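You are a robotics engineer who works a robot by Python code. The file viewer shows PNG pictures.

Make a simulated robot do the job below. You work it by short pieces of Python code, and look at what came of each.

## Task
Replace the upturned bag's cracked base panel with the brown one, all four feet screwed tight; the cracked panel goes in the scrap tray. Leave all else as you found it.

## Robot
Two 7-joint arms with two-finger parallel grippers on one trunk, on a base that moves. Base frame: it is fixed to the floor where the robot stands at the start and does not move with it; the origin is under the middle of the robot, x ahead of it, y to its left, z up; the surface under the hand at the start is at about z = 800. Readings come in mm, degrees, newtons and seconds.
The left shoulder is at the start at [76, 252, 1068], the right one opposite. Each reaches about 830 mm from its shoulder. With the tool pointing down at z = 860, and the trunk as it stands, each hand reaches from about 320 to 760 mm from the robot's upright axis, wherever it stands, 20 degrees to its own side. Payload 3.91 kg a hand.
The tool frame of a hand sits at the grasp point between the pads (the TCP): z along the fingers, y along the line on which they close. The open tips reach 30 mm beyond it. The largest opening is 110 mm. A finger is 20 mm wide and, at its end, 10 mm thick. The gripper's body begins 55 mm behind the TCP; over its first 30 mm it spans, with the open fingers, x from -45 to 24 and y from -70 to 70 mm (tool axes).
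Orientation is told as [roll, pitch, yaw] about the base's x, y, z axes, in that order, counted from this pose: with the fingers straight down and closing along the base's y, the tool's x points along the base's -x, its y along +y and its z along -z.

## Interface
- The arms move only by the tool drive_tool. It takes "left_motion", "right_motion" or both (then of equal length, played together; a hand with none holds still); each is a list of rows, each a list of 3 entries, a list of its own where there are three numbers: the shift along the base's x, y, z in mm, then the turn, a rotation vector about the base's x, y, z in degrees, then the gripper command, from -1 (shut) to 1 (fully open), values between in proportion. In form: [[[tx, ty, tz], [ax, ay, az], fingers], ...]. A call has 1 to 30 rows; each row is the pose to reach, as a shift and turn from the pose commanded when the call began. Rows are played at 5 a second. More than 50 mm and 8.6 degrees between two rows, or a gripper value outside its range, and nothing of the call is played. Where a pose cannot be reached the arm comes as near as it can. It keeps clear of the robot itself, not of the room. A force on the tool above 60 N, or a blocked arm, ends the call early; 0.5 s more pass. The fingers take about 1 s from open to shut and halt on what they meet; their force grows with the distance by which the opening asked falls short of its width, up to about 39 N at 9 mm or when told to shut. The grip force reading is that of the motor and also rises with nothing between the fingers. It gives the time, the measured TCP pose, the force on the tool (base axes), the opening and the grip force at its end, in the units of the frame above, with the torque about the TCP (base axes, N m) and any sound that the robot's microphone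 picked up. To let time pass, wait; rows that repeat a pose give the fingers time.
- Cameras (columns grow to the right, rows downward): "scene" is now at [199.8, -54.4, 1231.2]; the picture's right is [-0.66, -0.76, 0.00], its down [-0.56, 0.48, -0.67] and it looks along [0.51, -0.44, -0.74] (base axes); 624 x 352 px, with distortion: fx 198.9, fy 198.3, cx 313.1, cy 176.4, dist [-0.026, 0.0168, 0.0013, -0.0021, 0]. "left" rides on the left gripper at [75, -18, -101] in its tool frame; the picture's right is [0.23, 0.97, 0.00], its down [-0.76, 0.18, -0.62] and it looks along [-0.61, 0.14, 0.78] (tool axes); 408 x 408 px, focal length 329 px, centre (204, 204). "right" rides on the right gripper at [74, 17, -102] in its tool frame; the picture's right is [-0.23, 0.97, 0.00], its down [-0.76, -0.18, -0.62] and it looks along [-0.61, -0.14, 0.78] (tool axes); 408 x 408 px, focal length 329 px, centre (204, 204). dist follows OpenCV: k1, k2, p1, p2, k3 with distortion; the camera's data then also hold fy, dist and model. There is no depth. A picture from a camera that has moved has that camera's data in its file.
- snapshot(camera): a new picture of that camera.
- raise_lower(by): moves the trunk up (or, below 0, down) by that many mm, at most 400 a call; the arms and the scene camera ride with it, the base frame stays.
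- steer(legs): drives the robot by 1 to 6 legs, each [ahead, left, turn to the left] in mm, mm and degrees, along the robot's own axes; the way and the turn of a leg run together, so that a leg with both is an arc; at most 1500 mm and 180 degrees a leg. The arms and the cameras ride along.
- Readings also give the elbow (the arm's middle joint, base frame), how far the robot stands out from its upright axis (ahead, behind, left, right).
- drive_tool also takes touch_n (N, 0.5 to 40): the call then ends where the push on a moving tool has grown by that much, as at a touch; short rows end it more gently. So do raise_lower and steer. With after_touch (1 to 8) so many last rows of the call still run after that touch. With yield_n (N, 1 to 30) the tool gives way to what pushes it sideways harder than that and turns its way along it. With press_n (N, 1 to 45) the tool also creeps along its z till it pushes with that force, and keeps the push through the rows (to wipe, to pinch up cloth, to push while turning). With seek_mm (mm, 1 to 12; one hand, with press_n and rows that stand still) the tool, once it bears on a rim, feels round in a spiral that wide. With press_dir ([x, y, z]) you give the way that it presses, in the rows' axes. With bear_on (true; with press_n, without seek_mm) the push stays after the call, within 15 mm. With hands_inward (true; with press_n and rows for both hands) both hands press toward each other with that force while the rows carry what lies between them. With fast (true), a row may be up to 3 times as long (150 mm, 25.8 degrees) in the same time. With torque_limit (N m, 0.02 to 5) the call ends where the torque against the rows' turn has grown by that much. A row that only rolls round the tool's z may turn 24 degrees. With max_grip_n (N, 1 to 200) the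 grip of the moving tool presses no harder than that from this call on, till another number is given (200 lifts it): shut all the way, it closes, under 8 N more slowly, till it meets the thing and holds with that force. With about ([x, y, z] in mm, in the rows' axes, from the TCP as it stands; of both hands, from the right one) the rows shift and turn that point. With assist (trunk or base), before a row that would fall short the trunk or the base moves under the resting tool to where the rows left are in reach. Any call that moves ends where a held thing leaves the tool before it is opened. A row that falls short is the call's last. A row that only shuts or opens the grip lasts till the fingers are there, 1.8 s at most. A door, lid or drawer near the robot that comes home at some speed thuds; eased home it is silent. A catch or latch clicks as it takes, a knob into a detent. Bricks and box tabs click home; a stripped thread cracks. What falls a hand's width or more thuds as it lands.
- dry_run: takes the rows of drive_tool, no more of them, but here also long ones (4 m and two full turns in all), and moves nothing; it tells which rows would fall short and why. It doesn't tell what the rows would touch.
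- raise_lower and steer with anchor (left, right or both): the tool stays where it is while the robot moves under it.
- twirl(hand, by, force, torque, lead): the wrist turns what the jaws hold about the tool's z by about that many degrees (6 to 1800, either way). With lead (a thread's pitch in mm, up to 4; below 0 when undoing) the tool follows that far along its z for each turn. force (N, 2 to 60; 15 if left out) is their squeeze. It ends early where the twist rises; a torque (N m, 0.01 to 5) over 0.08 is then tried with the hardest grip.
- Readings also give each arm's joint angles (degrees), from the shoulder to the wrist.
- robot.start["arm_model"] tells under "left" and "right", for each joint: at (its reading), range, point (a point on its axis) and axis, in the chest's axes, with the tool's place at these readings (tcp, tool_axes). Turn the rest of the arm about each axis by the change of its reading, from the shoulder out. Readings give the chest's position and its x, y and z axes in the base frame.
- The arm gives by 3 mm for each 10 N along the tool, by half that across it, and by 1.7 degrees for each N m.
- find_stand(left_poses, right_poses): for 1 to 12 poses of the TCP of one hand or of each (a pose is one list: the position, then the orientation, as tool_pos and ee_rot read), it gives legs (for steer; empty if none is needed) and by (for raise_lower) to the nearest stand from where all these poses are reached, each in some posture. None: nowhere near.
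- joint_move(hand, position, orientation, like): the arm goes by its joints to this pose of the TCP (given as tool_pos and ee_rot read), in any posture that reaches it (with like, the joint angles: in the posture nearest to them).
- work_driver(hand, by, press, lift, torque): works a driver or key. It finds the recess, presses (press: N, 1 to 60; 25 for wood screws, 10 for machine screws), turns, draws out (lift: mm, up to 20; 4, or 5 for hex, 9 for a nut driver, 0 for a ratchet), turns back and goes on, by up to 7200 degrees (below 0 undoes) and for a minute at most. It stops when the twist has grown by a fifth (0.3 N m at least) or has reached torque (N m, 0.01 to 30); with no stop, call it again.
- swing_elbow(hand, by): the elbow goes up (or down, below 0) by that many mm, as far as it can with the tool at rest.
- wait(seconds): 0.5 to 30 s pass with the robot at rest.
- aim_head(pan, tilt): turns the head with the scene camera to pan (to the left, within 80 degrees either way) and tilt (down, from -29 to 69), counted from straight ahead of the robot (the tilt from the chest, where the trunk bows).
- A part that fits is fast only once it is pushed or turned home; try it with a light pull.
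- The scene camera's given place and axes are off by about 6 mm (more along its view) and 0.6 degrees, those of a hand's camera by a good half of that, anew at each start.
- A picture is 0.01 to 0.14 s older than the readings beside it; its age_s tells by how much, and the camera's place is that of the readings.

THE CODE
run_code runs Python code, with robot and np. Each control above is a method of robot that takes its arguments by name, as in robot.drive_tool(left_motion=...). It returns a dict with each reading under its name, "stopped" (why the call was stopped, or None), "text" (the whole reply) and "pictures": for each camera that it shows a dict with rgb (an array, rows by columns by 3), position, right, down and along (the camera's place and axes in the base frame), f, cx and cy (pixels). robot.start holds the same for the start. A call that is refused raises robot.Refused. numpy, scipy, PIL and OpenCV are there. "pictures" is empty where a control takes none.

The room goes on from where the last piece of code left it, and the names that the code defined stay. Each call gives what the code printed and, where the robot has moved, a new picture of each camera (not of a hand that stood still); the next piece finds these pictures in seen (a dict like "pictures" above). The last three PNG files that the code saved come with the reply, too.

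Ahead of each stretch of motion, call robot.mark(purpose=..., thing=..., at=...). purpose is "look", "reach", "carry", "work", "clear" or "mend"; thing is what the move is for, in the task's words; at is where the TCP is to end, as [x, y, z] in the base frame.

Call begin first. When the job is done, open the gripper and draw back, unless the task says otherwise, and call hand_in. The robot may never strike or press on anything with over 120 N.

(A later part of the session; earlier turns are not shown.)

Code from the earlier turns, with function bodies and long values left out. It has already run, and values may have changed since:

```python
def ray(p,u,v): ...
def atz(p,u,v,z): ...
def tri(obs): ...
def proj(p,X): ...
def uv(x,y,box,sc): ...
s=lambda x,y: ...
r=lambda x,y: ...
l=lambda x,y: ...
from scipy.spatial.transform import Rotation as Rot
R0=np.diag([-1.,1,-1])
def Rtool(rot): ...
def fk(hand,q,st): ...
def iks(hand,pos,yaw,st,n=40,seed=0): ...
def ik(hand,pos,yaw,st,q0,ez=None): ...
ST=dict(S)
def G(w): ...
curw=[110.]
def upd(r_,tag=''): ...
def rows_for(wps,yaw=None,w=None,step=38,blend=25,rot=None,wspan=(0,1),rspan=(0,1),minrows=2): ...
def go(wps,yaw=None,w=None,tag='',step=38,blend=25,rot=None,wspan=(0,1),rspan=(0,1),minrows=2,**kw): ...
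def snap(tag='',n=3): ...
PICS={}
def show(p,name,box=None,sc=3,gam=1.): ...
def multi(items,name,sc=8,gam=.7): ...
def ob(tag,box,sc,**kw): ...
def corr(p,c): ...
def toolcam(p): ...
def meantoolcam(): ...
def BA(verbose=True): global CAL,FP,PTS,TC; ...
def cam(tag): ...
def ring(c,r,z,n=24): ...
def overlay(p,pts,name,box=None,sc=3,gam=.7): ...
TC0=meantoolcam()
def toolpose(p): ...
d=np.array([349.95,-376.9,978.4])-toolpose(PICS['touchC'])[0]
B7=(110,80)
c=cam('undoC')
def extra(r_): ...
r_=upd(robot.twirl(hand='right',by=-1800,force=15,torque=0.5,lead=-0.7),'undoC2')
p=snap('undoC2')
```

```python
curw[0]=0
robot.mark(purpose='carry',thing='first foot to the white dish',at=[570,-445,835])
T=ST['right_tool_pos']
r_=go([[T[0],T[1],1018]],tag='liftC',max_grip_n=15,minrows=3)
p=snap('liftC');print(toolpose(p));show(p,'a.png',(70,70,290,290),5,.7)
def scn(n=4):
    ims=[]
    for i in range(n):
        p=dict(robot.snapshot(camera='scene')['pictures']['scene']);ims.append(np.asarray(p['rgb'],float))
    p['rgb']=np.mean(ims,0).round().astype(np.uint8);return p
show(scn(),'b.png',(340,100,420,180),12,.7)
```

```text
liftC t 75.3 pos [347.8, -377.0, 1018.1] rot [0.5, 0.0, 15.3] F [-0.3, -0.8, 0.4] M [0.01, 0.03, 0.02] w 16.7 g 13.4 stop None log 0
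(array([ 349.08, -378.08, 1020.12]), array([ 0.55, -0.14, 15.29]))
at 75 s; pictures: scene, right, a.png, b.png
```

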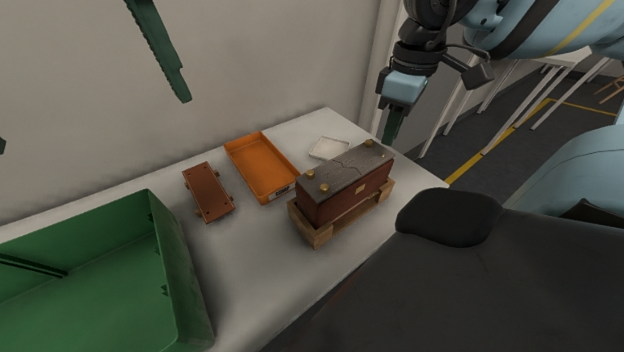

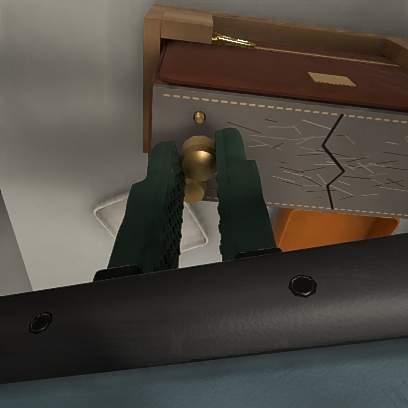

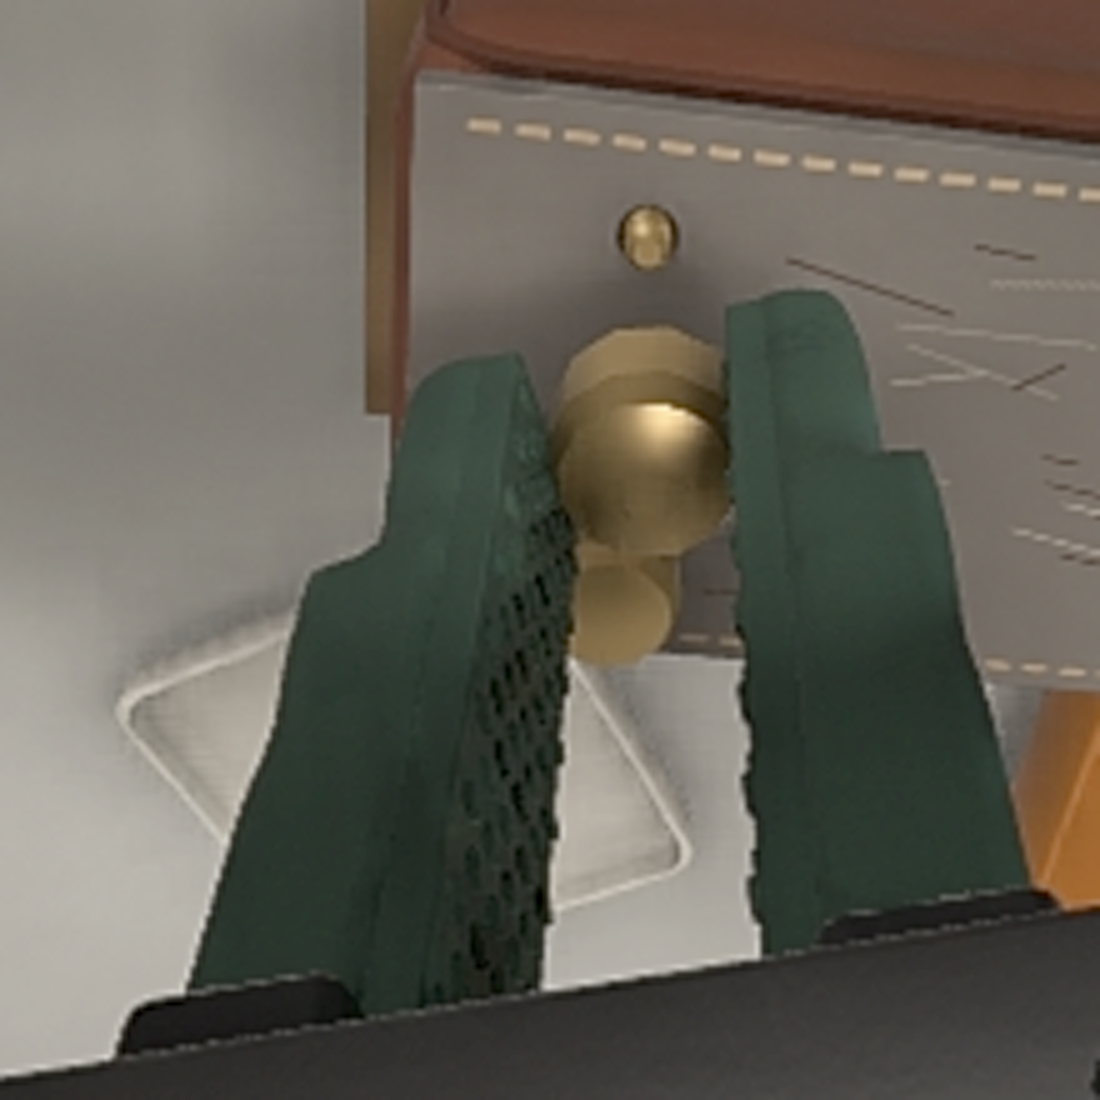

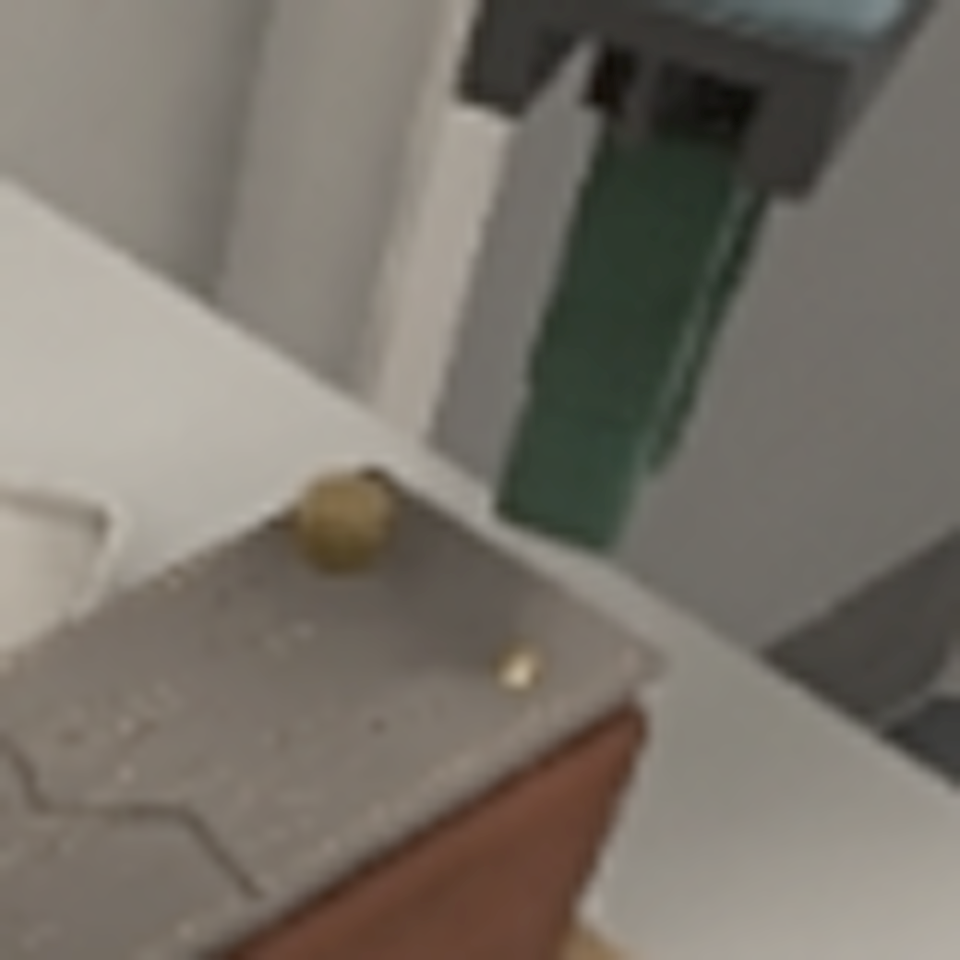

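```python
cs=cam('start');cl=cam('liftC')
print(tri([(cs,)+uv(464,782,(120,0),4),(cl,)+uv(688,860,(70,70),5),s(745,265)]),tri([(cs,)+uv(106,750,(120,0),4),(cl,)+uv(120,706,(70,70),5),s(951,210)]))
DC=np.array([atz(cs,*uv(x,y,(120,0),4),812) for x,y in [(464,782),(275,897),(106,750),(303,606)]]);print(DC,DC.mean(0),[np.linalg.norm(DC[i]-DC[i-1]) for i in range(4)])
print('stud',atz(cl,*uv(648,235,(70,70),5),947.2),[atz(cl,*uv(x,y,(70,70),5),947.2) for x,y in[(617,235),(680,235),(484,125),(677,148),(910,174)]])
print('foot in hand',[atz(TC,*uv(646,478,(70,70),5),z) for z in(19,20,21,22)])
print(robot.dry_run(right_motion=rows_for([[450,-400,1018],[590,-445,900],[590,-445,835]],yaw=-5))['text'])
```

```text
(array([ 577.43, -361.72,  814.83]), [0.6831214288208378, 2.487182209120423, 2.579176676996844]) (array([ 524.52, -497.38,  821.04]), [0.3825351931560917, 2.101913553941975, 2.444175949427302])
[[ 579.71 -362.56  812.  ]
 [ 623.74 -454.88  812.  ]
 [ 530.8  -501.03  812.  ]
 [ 484.72 -407.2   812.  ]] [ 554.74 -431.41  812.  ] [np.float64(104.95369419050732), np.float64(102.28564242332513), np.float64(103.7706847132955), np.float64(104.53754692811698)]
stud [ 350.11 -377.83  947.2 ] [array([ 350.22, -381.28,  947.2 ]), array([ 349.99, -374.28,  947.2 ]), array([ 338.33, -395.62,  947.2 ]), array([ 340.13, -375.  ,  947.2 ]), array([ 342.17, -349.57,  947.2 ])]
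foot in hand [array([ 0.95,  0.22, 19.  ]), array([ 0.35,  0.06, 20.  ]), array([-0.25, -0.1 , 21.  ]), array([-0.85, -0.26, 22.  ])]
every row is in reach
at 75 s; pictures: scene
```

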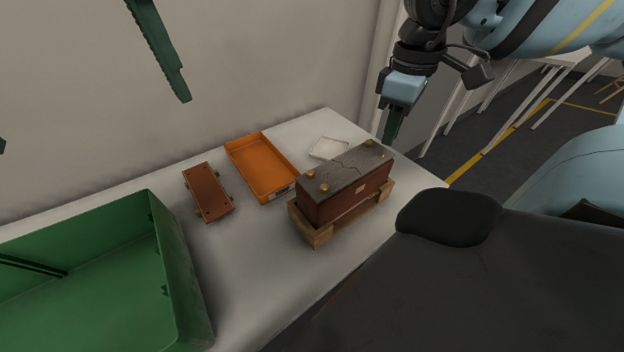

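```python
e1=np.array([np.cos(np.radians(26)),np.sin(np.radians(26))]);e2=np.array([-e1[1],e1[0]]);dc=np.array([553.5,-431.])
for a,b in[(27,-19),(27,19),(-8,-19),(-8,19)]:
    sp=dc+a*e1+b*e2
    for yaw in(26,15,5):
        print(sp,yaw,robot.dry_run(right_motion=rows_for([[490,-410,1018],[*sp,900],[*sp,835]],yaw=yaw))['text'][:130])
```

```text
[ 586.1  -436.24] 26 right hand would fall short: row 9, 10, 11, 12, 13, 14, 15 (row 9: joint 7 at its end (1 is at the shoulder); short by 33.0 mm and
[ 586.1  -436.24] 15 right hand would fall short: row 11, 12, 13, 14, 15 (row 11: joint 7 at its end (1 is at the shoulder); short by 29.0 mm and 0.0 d
[ 586.1  -436.24] 5 every row is in reach
[ 569.44 -402.09] 26 right hand would fall short: row 9, 10, 11, 12, 13, 14 (row 9: joint 7 at its end (1 is at the shoulder); short by 17.0 mm and 1.0
[ 569.44 -402.09] 15 every row is in reach
[ 569.44 -402.09] 5 every row is in reach
[ 554.64 -451.58] 26 right hand would fall short: row 8, 9, 10, 11, 12, 13, 14 (row 8: joint 7 at its end (1 is at the shoulder); short by 18.0 mm and 
[ 554.64 -451.58] 15 right hand would fall short: row 10, 11, 12, 13, 14 (row 10: joint 7 at its end (1 is at the shoulder); short by 10.0 mm and 0.0 d
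[ 554.64 -451.58] 5 every row is in reach
[ 537.98 -417.43] 26 right hand would fall short: row 10, 11, 12, 13, 14 (row 10: joint 7 at its end (1 is at the shoulder); short by 32.0 mm and 2.0 d
[ 537.98 -417.43] 15 every row is in reach
[ 537.98 -417.43] 5 every row is in reach
at 75 s; pictures: scene
```

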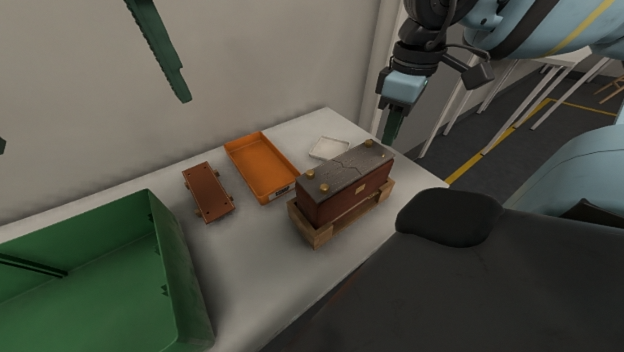

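```python
from scipy.optimize import differential_evolution
def clear(x):
    sp=x.reshape(4,2);m=[]
    for i,a in enumerate(sp):
        for sx in(-10,10):
            for sy in(-24,24):
                c=a+[sx,sy]-dc;m.append(48-max(abs(c@e1),abs(c@e2)))
        for j,b in enumerate(sp):
            if i<j: m.append(np.linalg.norm(np.maximum(np.abs(a-b)-[10,24],0))-9)
    return -min(m)
o=differential_evolution(clear,[(535,610),(-490,-370)]*4,seed=1,maxiter=150,polish=False);SP=o.x.reshape(4,2);SP=SP[np.argsort(-SP[:,0])];print(SP,o.fun)
robot.mark(purpose='carry',thing='first foot to the white dish',at=[*SP[0],835])
r_=go([[520,-425,1012],[*SP[0],900],[*SP[0],850]],yaw=0,tag='overS0',blend=60,step=45)
p=snap('overS0');print(toolpose(p));show(p,'a.png',(50,30,370,290),4,.8)
```

```text
[[ 582.47 -436.1 ]
 [ 558.79 -447.73]
 [ 558.07 -409.95]
 [ 535.09 -443.42]] -4.68672805856751
overS0 t 78.0 pos [583.3, -437.5, 850.2] rot [0.0, 0.1, 0.3] F [0.0, 0.0, -0.2] M [0.0, 0.0, 0.02] w 16.7 g 13.6 stop None log 0
(array([ 583.63, -438.63,  850.29]), array([0.08, 0.08, 0.18]))
at 78 s; pictures: scene, right, a.png
```

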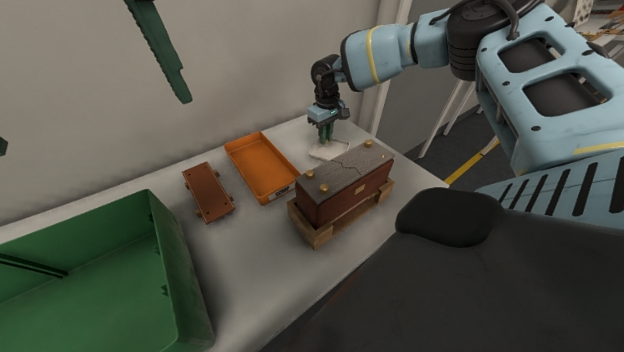

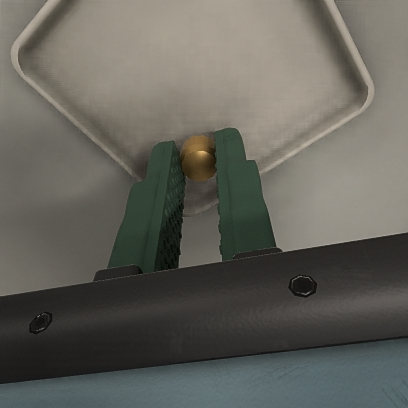

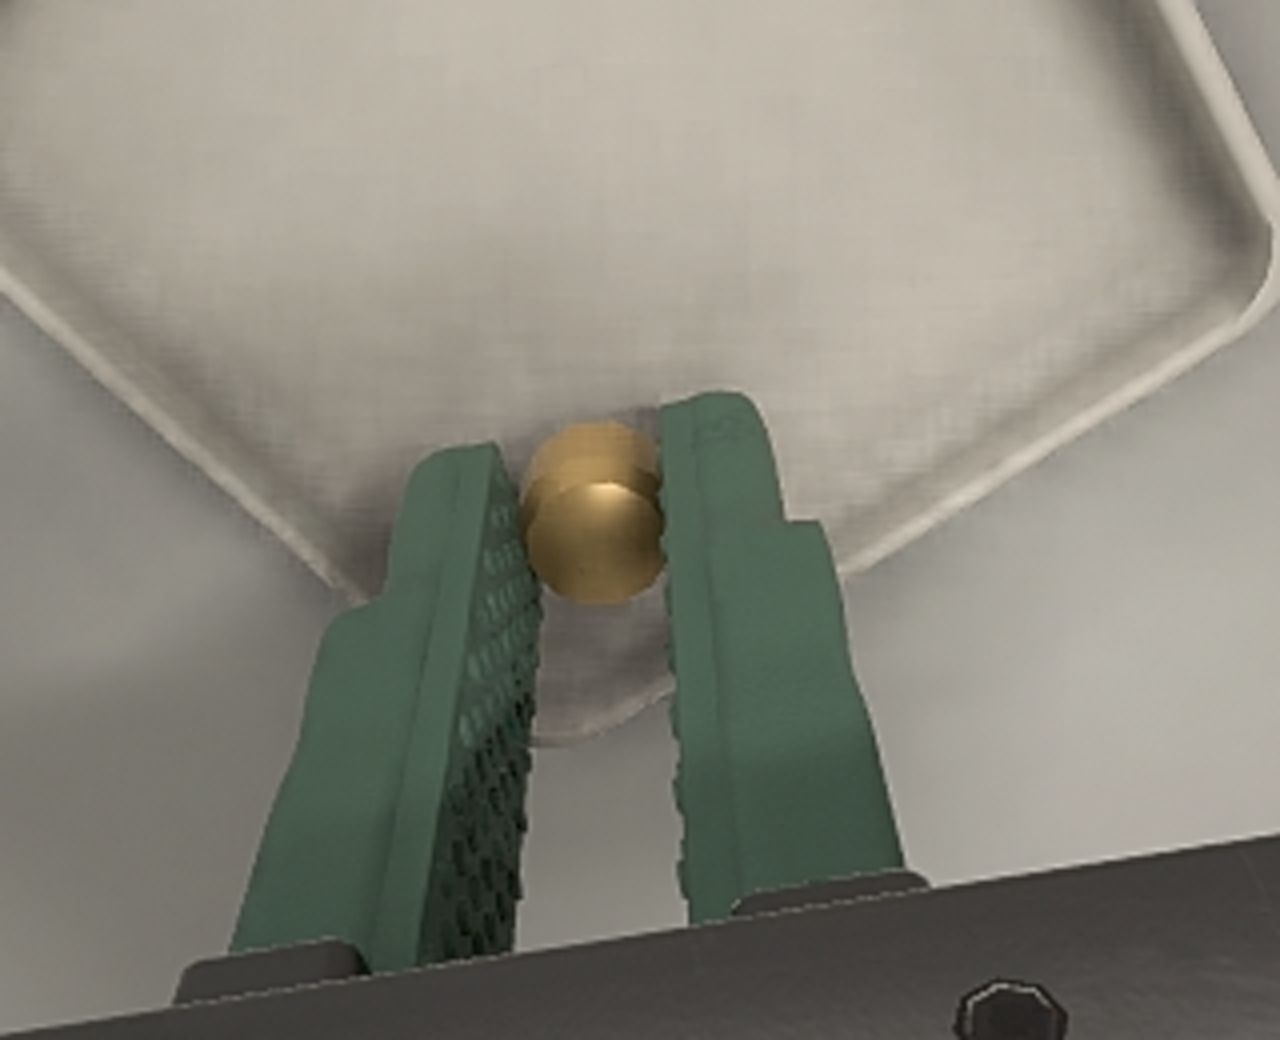

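```python
c=cam('overS0')
print(tri([(cs,)+uv(464,782,(120,0),4),(c,370,97)]),tri([(cs,)+uv(106,750,(120,0),4),(c,14,56)]),tri([(cs,)+uv(275,897,(120,0),4),(c,187,215)]))
zs=[-5,-9,-12]+[-12-1.*k for k in range(1,10)]
r_=upd(robot.drive_tool(right_motion=[[[-1,1.5,z],[0,0,0],-1] for z in zs],touch_n=2),'set0')
p=snap('set0');print(toolpose(p));show(p,'a.png',(110,80,290,240),5,.7)
```

```text
(array([ 576.91, -362.68,  814.68]), [0.6639521064194982, 0.6639521064194692]) (array([ 528.18, -499.29,  815.65]), [0.3763633088489942, 0.3763633088487309]) (array([ 631.84, -457.59,  802.6 ]), [0.18954168068842367, 0.18954168068830662])
set0 t 80.2 pos [581.9, -437.2, 836.2] rot [0.0, 0.1, 0.3] F [0.3, 0.1, -0.2] M [-0.01, 0.0, -0.02] w 16.7 g 13.7 stop stopped in row 9 (right hand): the force on the tool changed by as much as was asked; the commanded pose now lies on the row's line, as far along as the tool got log 0
(array([ 582.53, -436.16,  836.93]), array([0.14, 0.03, 0.23]))
at 80 s; pictures: scene, right, a.png
```

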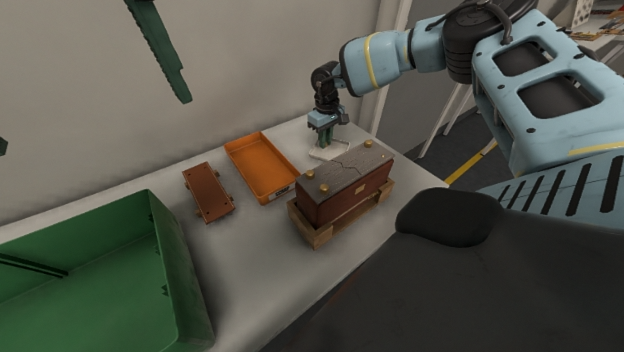

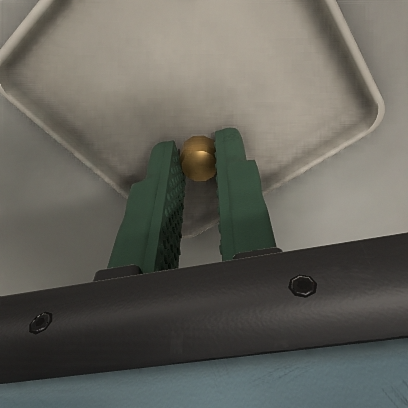

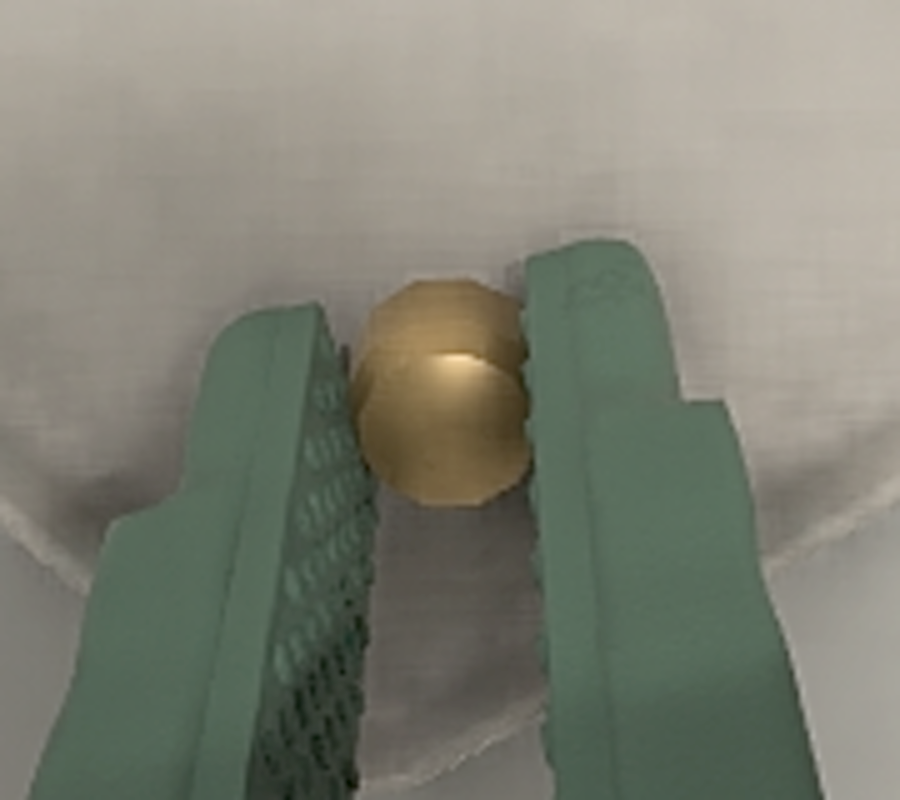

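```python
def retc():
    global TC0
    TC0=meantoolcam()
retc();print(TC0['position'])
def sync(tag,n=3):
    p=snap(tag,n);T,rot=toolpose(p)
    ST['right_tool_pos']=((T+p['T'])/2).round(2).tolist();ST['right_ee_rot']=((rot+p['rot'])/2).round(2).tolist()
    p['Te']=np.array(ST['right_tool_pos']);p['rote']=np.array(ST['right_ee_rot'])
    print('  est',tag,ST['right_tool_pos'],ST['right_ee_rot']);return p
def wcam(p):
    R=Rtool(p['rote']);q=dict(p);q['position']=p['Te']+R@TC['position']
    for k in('right','down','along'):q[k]=R@TC[k]
    return q
from scipy.ndimage import map_coordinates,gaussian_filter
from scipy.optimize import minimize
from scipy.spatial import ConvexHull
def projn(c,X):
    q=np.array(X,float)-c['position'];z=q@c['along']
    return np.c_[c['cx']+c['f']*(q@c['right'])/z,c['cy']+c['f']*(q@c['down'])/z]
def footpts(xy,zb): return ring(xy,8.85,zb)+ring(xy,8.85,zb+7.5)+ring(xy,7.6,zb+11)
def fitfoot(c,xy0,zb,rng=4):
    im=c['rgb'].astype(float);g=gaussian_filter((0.35*im[...,0]+0.65*im[...,1]-im[...,2])/(im.sum(2)/3+20),.6)
    def sc(x):
        P=projn(c,footpts(x,zb));H=P[ConvexHull(P).vertices];E=np.roll(H,-1,0)-H;L=np.linalg.norm(E,axis=1);N=np.c_[E[:,1],-E[:,0]]/L[:,None];tot=0
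        for t in(.2,.5,.8):
            M=H+t*E;tot+=((map_coordinates(g,(M-1.0*N).T[::-1],order=1)-map_coordinates(g,(M+1.0*N).T[::-1],order=1))*L).sum()
        return -tot
    gr=[np.array(xy0[:2])+[a,b] for a in np.arange(-rng,rng+.1,.8) for b in np.arange(-rng,rng+.1,.8)]
    x0=min(gr,key=sc);return minimize(sc,x0,method='Nelder-Mead',options=dict(initial_simplex=[x0,x0+[.4,0],x0+[0,.4]],xatol=.02)).x
def opening(w,tag='open'):
    curw[0]=w;return upd(robot.drive_tool(right_motion=[[[0,0,0],[0,0,0],G(w)]]),tag)
sync('set0')
robot.mark(purpose='clear',thing='first foot, in the dish',at=[582,-436,880])
opening(28)
robot.mark(purpose='reach',thing='second foot of the bag',at=[394,-381.5,978.5])
r_=go([[582,-436,900],[520,-415,1022],[394,-381.5,1022],[394,-381.5,996]],yaw=0,tag='overD',blend=60,step=45)
p=sync('overD');c=wcam(p);xy=fitfoot(c,[394,-381.5],947.2);print(xy)
overlay(c,footpts(xy,947.2),'a.png',(110,60,290,220),6)
```

```text
[  73.5    18.56 -102.84]
  est set0 [581.88, -436.5, 836.33] [0.04, 0.08, 0.28]
open t 80.7 pos [581.9, -437.2, 836.1] rot [0.0, 0.1, 0.3] F [0.3, 0.2, -0.4] M [-0.01, 0.01, 0.0] w 27.9 g 0.1 stop None log 0
overD t 83.6 pos [394.6, -380.3, 995.6] rot [-0.1, 0.0, -0.2] F [0.2, -0.4, 0.4] M [-0.02, 0.04, 0.02] w 27.9 g 0.0 stop None log 0
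  est overD [394.48, -380.15, 995.66] [0.0, -0.03, -0.19]
[ 393.15 -381.7 ]
at 84 s; pictures: scene, right, a.png
```

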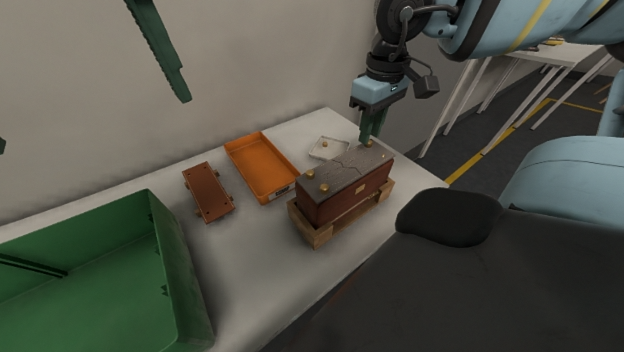

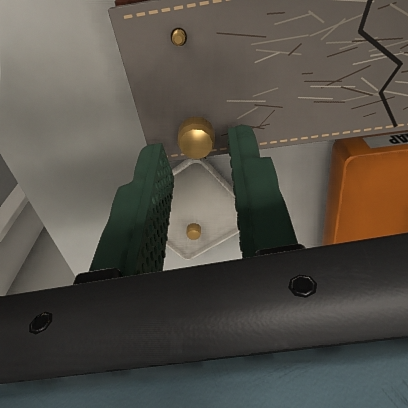

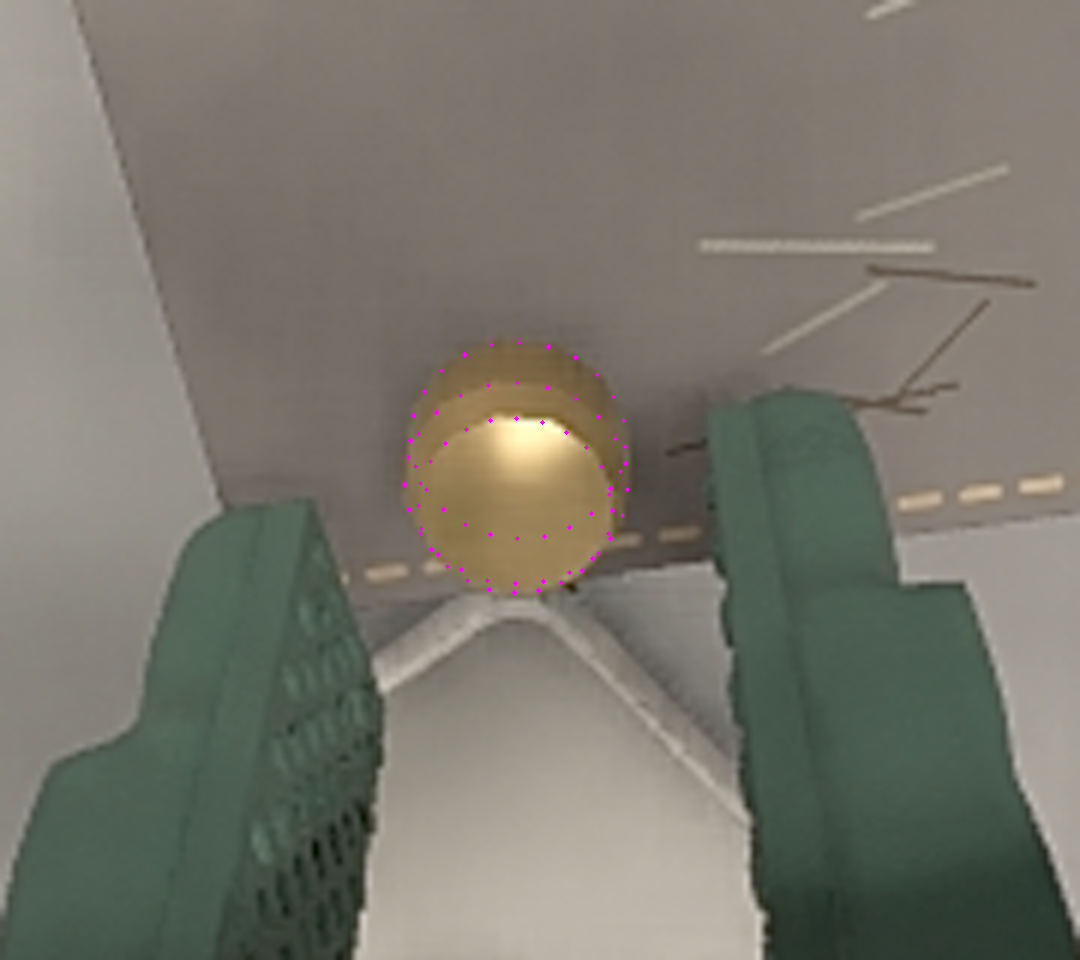

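```python
def undo(name,label,xy):
    robot.mark(purpose='work',thing=label+': unscrew',at=[float(xy[0]),float(xy[1]),986])
    for i in range(2):
        r_=upd(robot.twirl(hand='right',by=-1800,force=15,torque=0.5,lead=-0.7),'undo'+name);extra(r_)
        if r_['stopped']: break
    p=sync('undo'+name);return r_,p
r_=go([[*xy,978.4]],yaw=0,tag='atD',minrows=4)
p=sync('atD');c=wcam(p);xy=fitfoot(c,xy,947.2,2);e=xy-p['Te'][:2];print(xy,e)
if np.linalg.norm(e)<1.6:
    r_,p=undo('D','second foot',xy)
show(p,'a.png',(110,80,290,240),5,.7)
```

```text
atD t 84.8 pos [391.6, -381.3, 978.7] rot [-0.1, -0.1, -0.2] F [-0.4, 0.1, -0.3] M [0.03, 0.03, -0.01] w 27.9 g 0.1 stop None log 0
  est atD [391.92, -381.81, 978.09] [-0.04, -0.14, -0.21]
[ 392.08 -382.27] [ 0.16 -0.46]
undoD t 142.9 pos [392.6, -381.9, 981.2] rot [0.4, 0.4, 10.4] F [-0.5, 0.2, -0.1] M [0.03, 0.02, 0.01] w 27.9 g 0.0 stop None log 0
{'stopped': None, 'fingers rolled': -1450.0, 'strokes': 9}
undoD t 153.8 pos [394.1, -381.7, 986.0] rot [0.2, 0.4, 10.6] F [0.0, 0.7, -0.6] M [-0.02, -0.02, 0.02] w 16.6 g 13.5 stop it has come off its thread and is still held log 0
{'stopped': 'it has come off its thread and is still held', 'fingers rolled': -180.0, 'strokes': 2}
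  est undoD [393.69, -382.81, 985.82] [0.27, 0.44, 10.56]
at 154 s; pictures: scene, right, a.png
```

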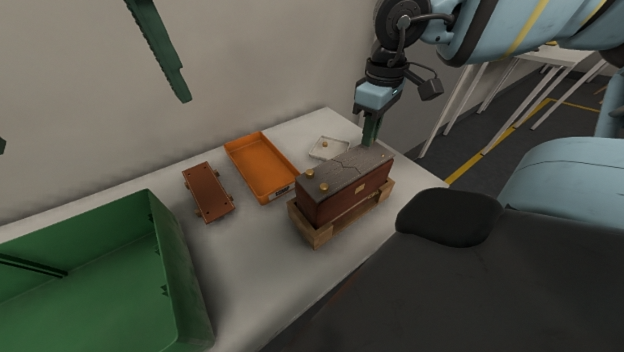

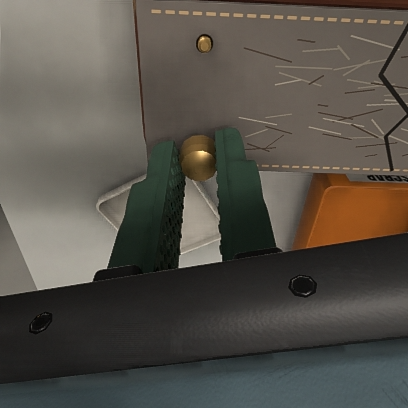

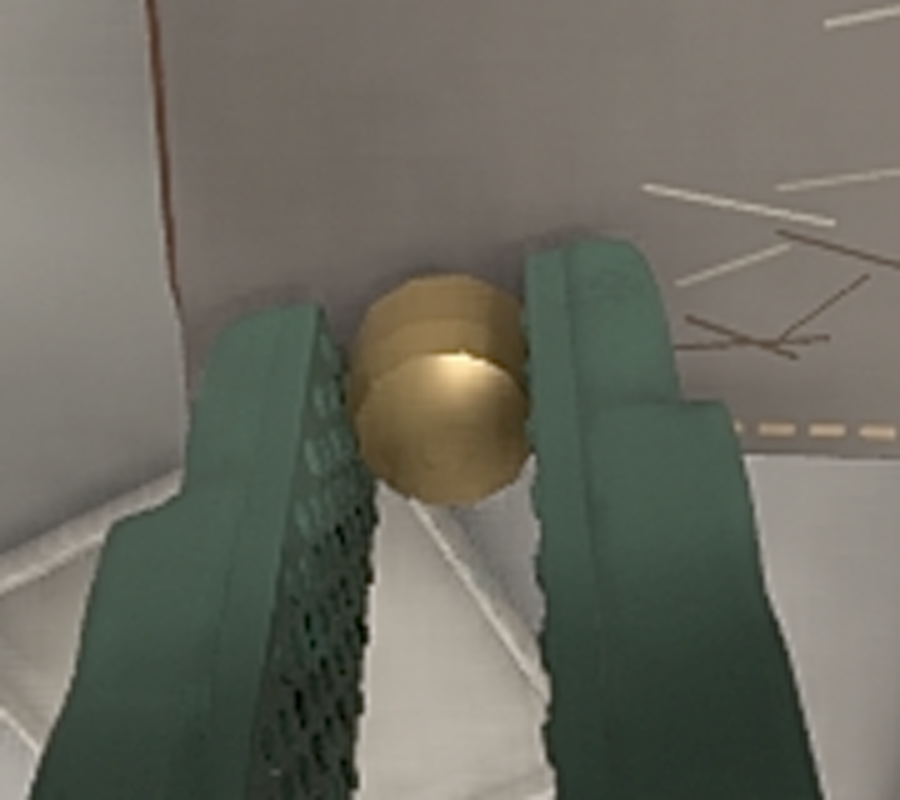

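```python
def park(i,label,via):
    curw[0]=0;T=ST['right_tool_pos']
    robot.mark(purpose='carry',thing=label+' to the white dish',at=[*map(float,SP[i]),836])
    go([[T[0],T[1],1030],via,[*SP[i],905],[*SP[i],854]],yaw=0,tag='overS%d'%i,blend=60,step=45,rspan=(.08,1),max_grip_n=15)
    p=sync('overS%d'%i);d=np.r_[SP[i],838]-p['Te']
    rows=[[[d[0],d[1],d[2]*f],[0,0,0],-1] for f in(.25,.55,.82,1)]+[[[d[0],d[1],d[2]-k],[0,0,0],-1] for k in range(1,7)]
    upd(robot.drive_tool(right_motion=rows,touch_n=2),'set%d'%i)
    return sync('set%d'%i)
p=park(1,'second foot',[545,-435,1015])
cs=cam('start');FA=fitfoot(cs,[363,-217],947.2,5);print(FA)
overlay(cs,footpts(FA,947.2),'a.png',(330,30,408,140),6)
```

```text
overS1 t 156.6 pos [557.5, -447.4, 854.3] rot [-0.1, 0.0, 0.0] F [-0.6, 1.0, -0.4] M [0.01, 0.0, 0.03] w 16.6 g 14.3 stop None log 0
  est overS1 [558.09, -447.3, 854.25] [-0.05, 0.02, 0.1]
set1 t 159.3 pos [559.8, -446.3, 834.7] rot [-0.1, -0.1, 0.0] F [-0.1, 0.2, -0.2] M [0.01, 0.01, 0.0] w 16.6 g 14.1 stop stopped in row 10 (right hand): the force on the tool changed by as much as was asked; the commanded pose now lies on the row's line, as far along as the tool got log 0
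  est set1 [559.31, -446.8, 834.24] [-0.08, -0.05, 0.06]
[ 363.76 -217.  ]
at 159 s; pictures: scene, right, a.png
```

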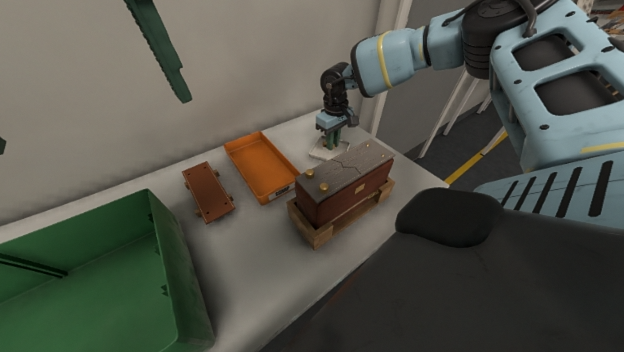

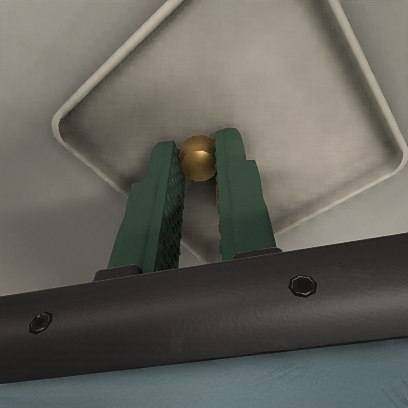

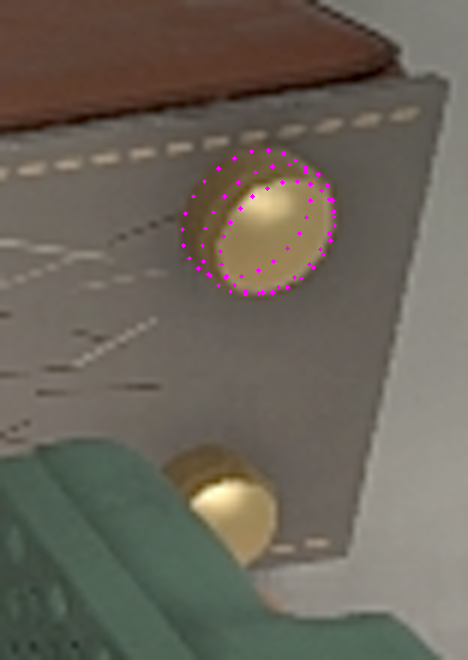

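```python
robot.mark(purpose='clear',thing='second foot, in the dish',at=[559,-447,880])
opening(28)
xy=np.array([363.8,-217.8])
robot.mark(purpose='reach',thing='third foot of the bag',at=[363.8,-217.8,978.4])
rows=rows_for([[559,-447,905],[520,-380,1022],[*xy,1022],[*xy,996]],yaw=0,blend=60,step=45)
n=len(rows);lr=[[[10*f,150*f,0],[0,0,0],1] for f in [(k/n)**2*(3-2*k/n) for k in range(1,n+1)]]
dr=robot.dry_run(right_motion=rows,left_motion=lr)['text'];print(dr)
if 'every row' in dr:
    r_=upd(robot.drive_tool(right_motion=rows,left_motion=lr),'overA');print(r_['text'])
    p=sync('overA');c=wcam(p);xy=fitfoot(c,xy,947.2);print(xy)
    overlay(c,footpts(xy,947.2),'a.png',(110,60,290,220),5)
```

```text
open t 159.8 pos [559.7, -446.3, 834.7] rot [-0.1, -0.1, 0.0] F [-0.7, 0.1, 1.2] M [-0.01, -0.02, -0.01] w 27.7 g 0.0 stop None log 0
every row is in reach
overA t 163.2 pos [363.7, -218.1, 996.3] rot [0.2, 0.1, 0.1] F [-0.4, 0.2, 0.8] M [0.01, 0.02, 0.0] w 27.7 g 0.1 stop None log 0
time_s: 163.2
left_tool_pos: [441.0, 124.8, 1165.5]
left_ee_rot: [0.0, 0.0, 0.1]
left_wrist_force: [0.1, -0.4, -0.8]
left_torque: [0.01, -0.01, -0.02]
left_grip_width: 110.2
left_grasp_force: 0.1
left_joint angles: [151.5, 28.5, -77.9, 93.5, 119.8, -112.7, 74.0]
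left_elbow: [338.5, 385.4, 1226.0]
right_tool_pos: [363.7, -218.1, 996.3]
right_ee_rot: [0.2, 0.1, 0.1]
right_wrist_force: [-0.4, 0.2, 0.8]
right_torque: [0.01, 0.02, 0.0]
right_grip_width: 27.7
right_grasp_force: 0.1
right_joint angles: [4.5, 135.7, 43.2, 132.6, -55.2, 68.6, -116.7]
right_elbow: [211.9, -468.0, 1281.4]
left joints allow a turn about the tool's z of: [240.0, -100.0]
right joints allow a turn about the tool's z of: [300.0, -60.0]
trunk travel left (down, up): [-331.0, 183.0]
robot x, y, heading: [-0.6, 5.3, -0.1]
stands out: [486.0, 310.0, 456.0, 547.0]
chest position: [58.3, -0.6, 1079.4]
chest axes: [[0.849, 0.0, -0.5284], [0.0, 1.0, 0.0], [0.5284, 0.0, 0.849]]
head pan, tilt: [-40.9, 47.6]
  est overA [363.2, -219.61, 996.23] [0.19, 0.11, 0.06]
[ 363.09 -219.3 ]
at 163 s; pictures: scene, right, left, a.png
```

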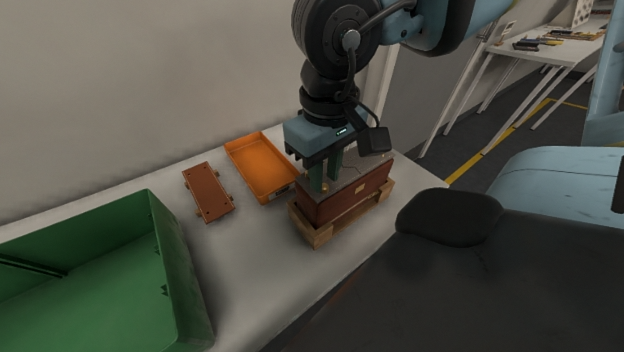

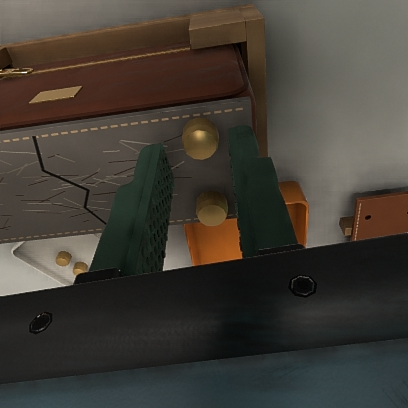

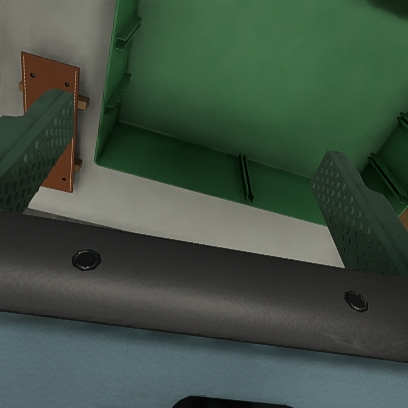

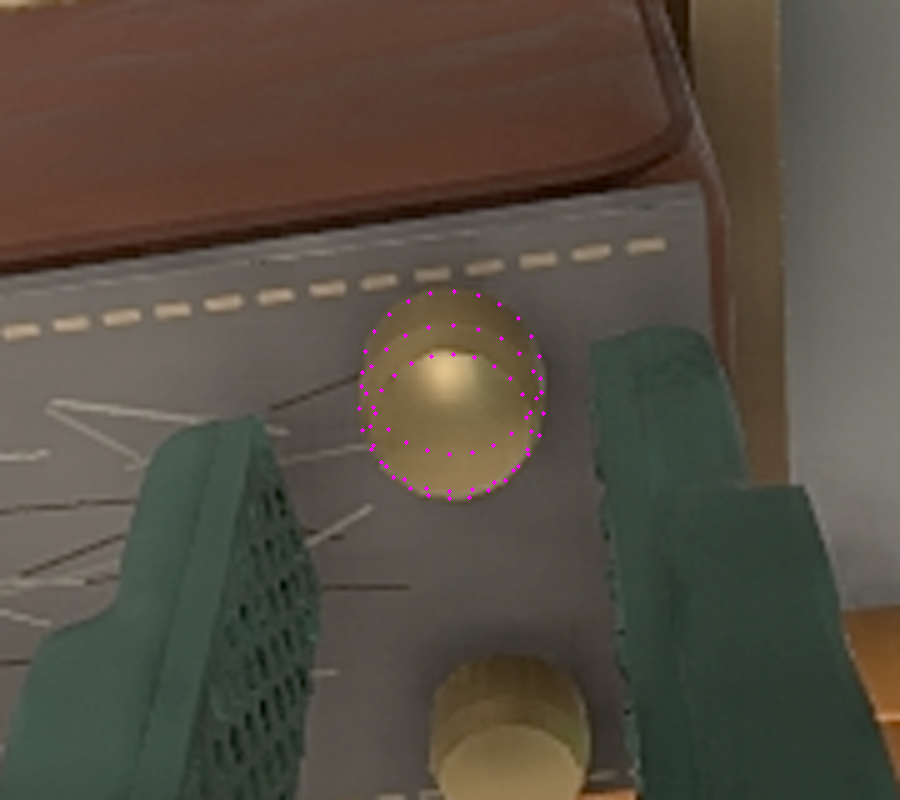

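```python
L1=dict(seen['left'])
FB=fitfoot(c,xy+[43.8,-3.8],947.2);print(FB)
r_=go([[*xy,978.4]],yaw=0,tag='atA',minrows=4)
p=sync('atA');c=wcam(p);xy=fitfoot(c,xy,947.2,2);e=xy-p['Te'][:2];print(xy,e)
if np.linalg.norm(e)<1.6 and abs(r_['right_wrist_force'][2])<2:
    r_,p=undo('A','third foot',xy)
show(p,'a.png',(110,80,290,240),4,.7)
```

```text
[ 405.61 -223.27]
atA t 164.2 pos [362.8, -218.6, 977.8] rot [0.2, 0.2, 0.1] F [0.5, 0.6, 0.0] M [-0.03, 0.0, -0.01] w 27.7 g 0.0 stop None log 0
  est atA [363.39, -219.09, 977.61] [0.19, 0.17, 0.11]
[ 364.37 -218.73] [0.98 0.36]
undoA t 228.1 pos [364.3, -219.3, 986.4] rot [0.0, 0.1, 39.7] F [-0.3, -0.4, 0.0] M [0.0, 0.02, -0.01] w 16.9 g 12.1 stop it has come off its thread and is still held log 0
{'stopped': 'it has come off its thread and is still held', 'fingers rolled': -1480.0, 'strokes': 9}
  est undoA [364.4, -219.71, 986.55] [-0.03, 0.12, 39.68]
at 228 s; pictures: scene, right, a.png
```

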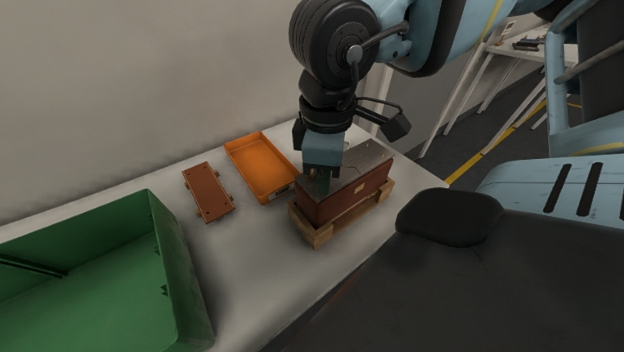

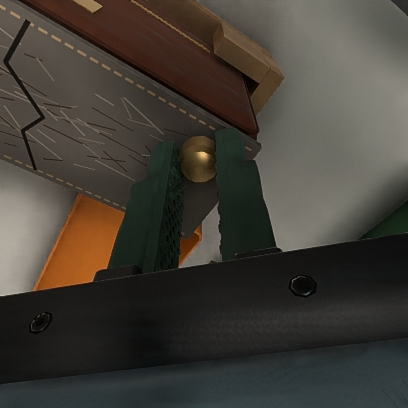

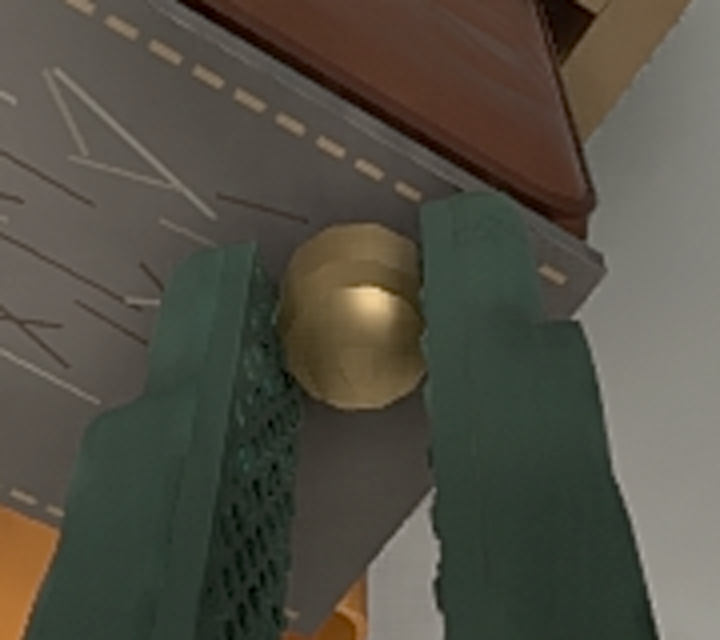

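```python
def park(i,label,via):
    curw[0]=0;T=ST['right_tool_pos']
    robot.mark(purpose='carry',thing=label+' to the white dish',at=[*map(float,SP[i]),835])
    go([[T[0],T[1],1030],via,[*SP[i],905],[*SP[i],852]],yaw=0,tag='overS%d'%i,blend=60,step=45,rspan=(.06,.7),max_grip_n=15)
    p=sync('overS%d'%i);d=np.r_[SP[i],837]-p['Te']
    rows=[[[d[0],d[1],d[2]*f],[0,0,0],-1] for f in(.25,.55,.82,1)]+[[[d[0],d[1],d[2]-k],[0,0,0],-1] for k in range(1,9)]
    upd(robot.drive_tool(right_motion=rows,touch_n=2),'set%d'%i)
    return sync('set%d'%i)
SP[2]=[558,-408.5]
p=park(2,'third foot',[540,-390,1020])
```

```text
overS2 t 231.4 pos [559.0, -406.8, 852.1] rot [0.1, 0.1, 0.4] F [-0.1, -0.1, -0.5] M [-0.06, -0.02, -0.03] w 16.9 g 12.6 stop None log 0
  est overS2 [558.5, -407.53, 851.53] [0.14, 0.1, 0.35]
set2 t 233.6 pos [558.0, -407.8, 833.5] rot [0.2, 0.1, 0.4] F [0.2, 0.2, -0.1] M [0.03, -0.02, -0.01] w 16.9 g 12.3 stop stopped in row 8 (right hand): the force on the tool changed by as much as was asked; the commanded pose now lies on the row's line, as far along as the tool got log 0
  est set2 [557.3, -407.91, 833.66] [0.22, 0.08, 0.36]
at 234 s; pictures: scene, right
```

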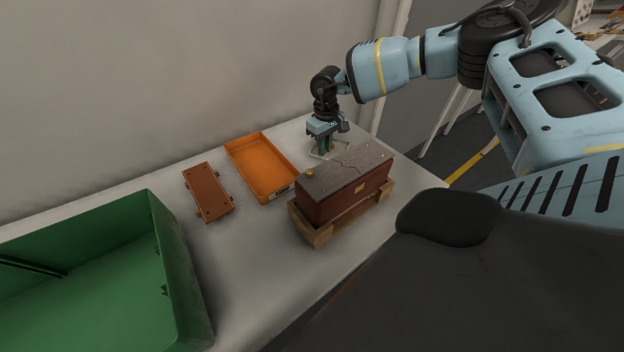

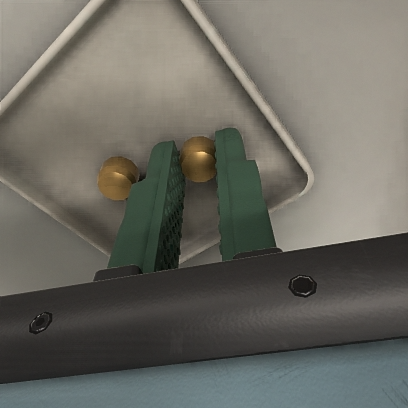

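```python
robot.mark(purpose='clear',thing='third foot, in the dish',at=[557,-408,880])
opening(28)
xy=np.array([407.5,-222.7])
robot.mark(purpose='reach',thing='fourth foot of the bag',at=[407.5,-222.7,978.4])
r_=go([[557.5,-408,905],[530,-360,1022],[*xy,1022],[*xy,996]],yaw=0,blend=60,step=45,tag='overB')
p=sync('overB');c=wcam(p);xy=fitfoot(c,xy,947.2);print(xy)
overlay(c,footpts(xy,947.2),'a.png',(110,10,290,220),4)
if np.linalg.norm(xy-[407.5,-222.7])<3:
    r_=go([[*xy,978.4]],yaw=0,tag='atB',minrows=4)
    p=sync('atB');c=wcam(p);xy=fitfoot(c,xy,947.2,2);e=xy-p['Te'][:2];print(xy,e)
    if np.linalg.norm(e)<1.6 and abs(r_['right_wrist_force'][2])<2:
        r_,p=undo('B','fourth foot',xy)
show(p,'b.png',(110,80,290,240),4,.7)
```

```text
open t 234.2 pos [558.0, -407.8, 833.4] rot [0.2, 0.1, 0.4] F [-0.4, 1.1, 0.3] M [0.0, -0.03, -0.02] w 27.4 g 0.1 stop None log 0
overB t 237.2 pos [406.2, -223.3, 997.6] rot [-0.2, 0.0, 0.0] F [0.4, 0.0, 0.1] M [0.02, -0.02, -0.01] w 27.4 g 0.0 stop None log 0
  est overB [406.44, -224.0, 998.62] [-0.2, 0.04, 0.01]
[ 408.18 -223.58]
atB t 238.3 pos [408.3, -222.6, 977.1] rot [-0.2, 0.0, 0.0] F [0.1, -0.3, 0.0] M [0.03, 0.0, 0.01] w 27.4 g 0.1 stop None log 0
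  est atB [408.02, -223.05, 976.89] [-0.13, 0.04, -0.02]
[ 407.52 -222.68] [-0.5   0.37]
undoB t 296.8 pos [408.3, -222.5, 985.1] rot [0.8, -0.1, 40.8] F [-0.3, -0.1, -0.3] M [-0.02, 0.01, -0.01] w 16.6 g 13.8 stop it has come off its thread and is still held log 0
{'stopped': 'it has come off its thread and is still held', 'fingers rolled': -1480.0, 'strokes': 9}
  est undoB [409.38, -223.53, 984.66] [0.8, -0.09, 40.79]
at 297 s; pictures: scene, right, a.png, b.png
```

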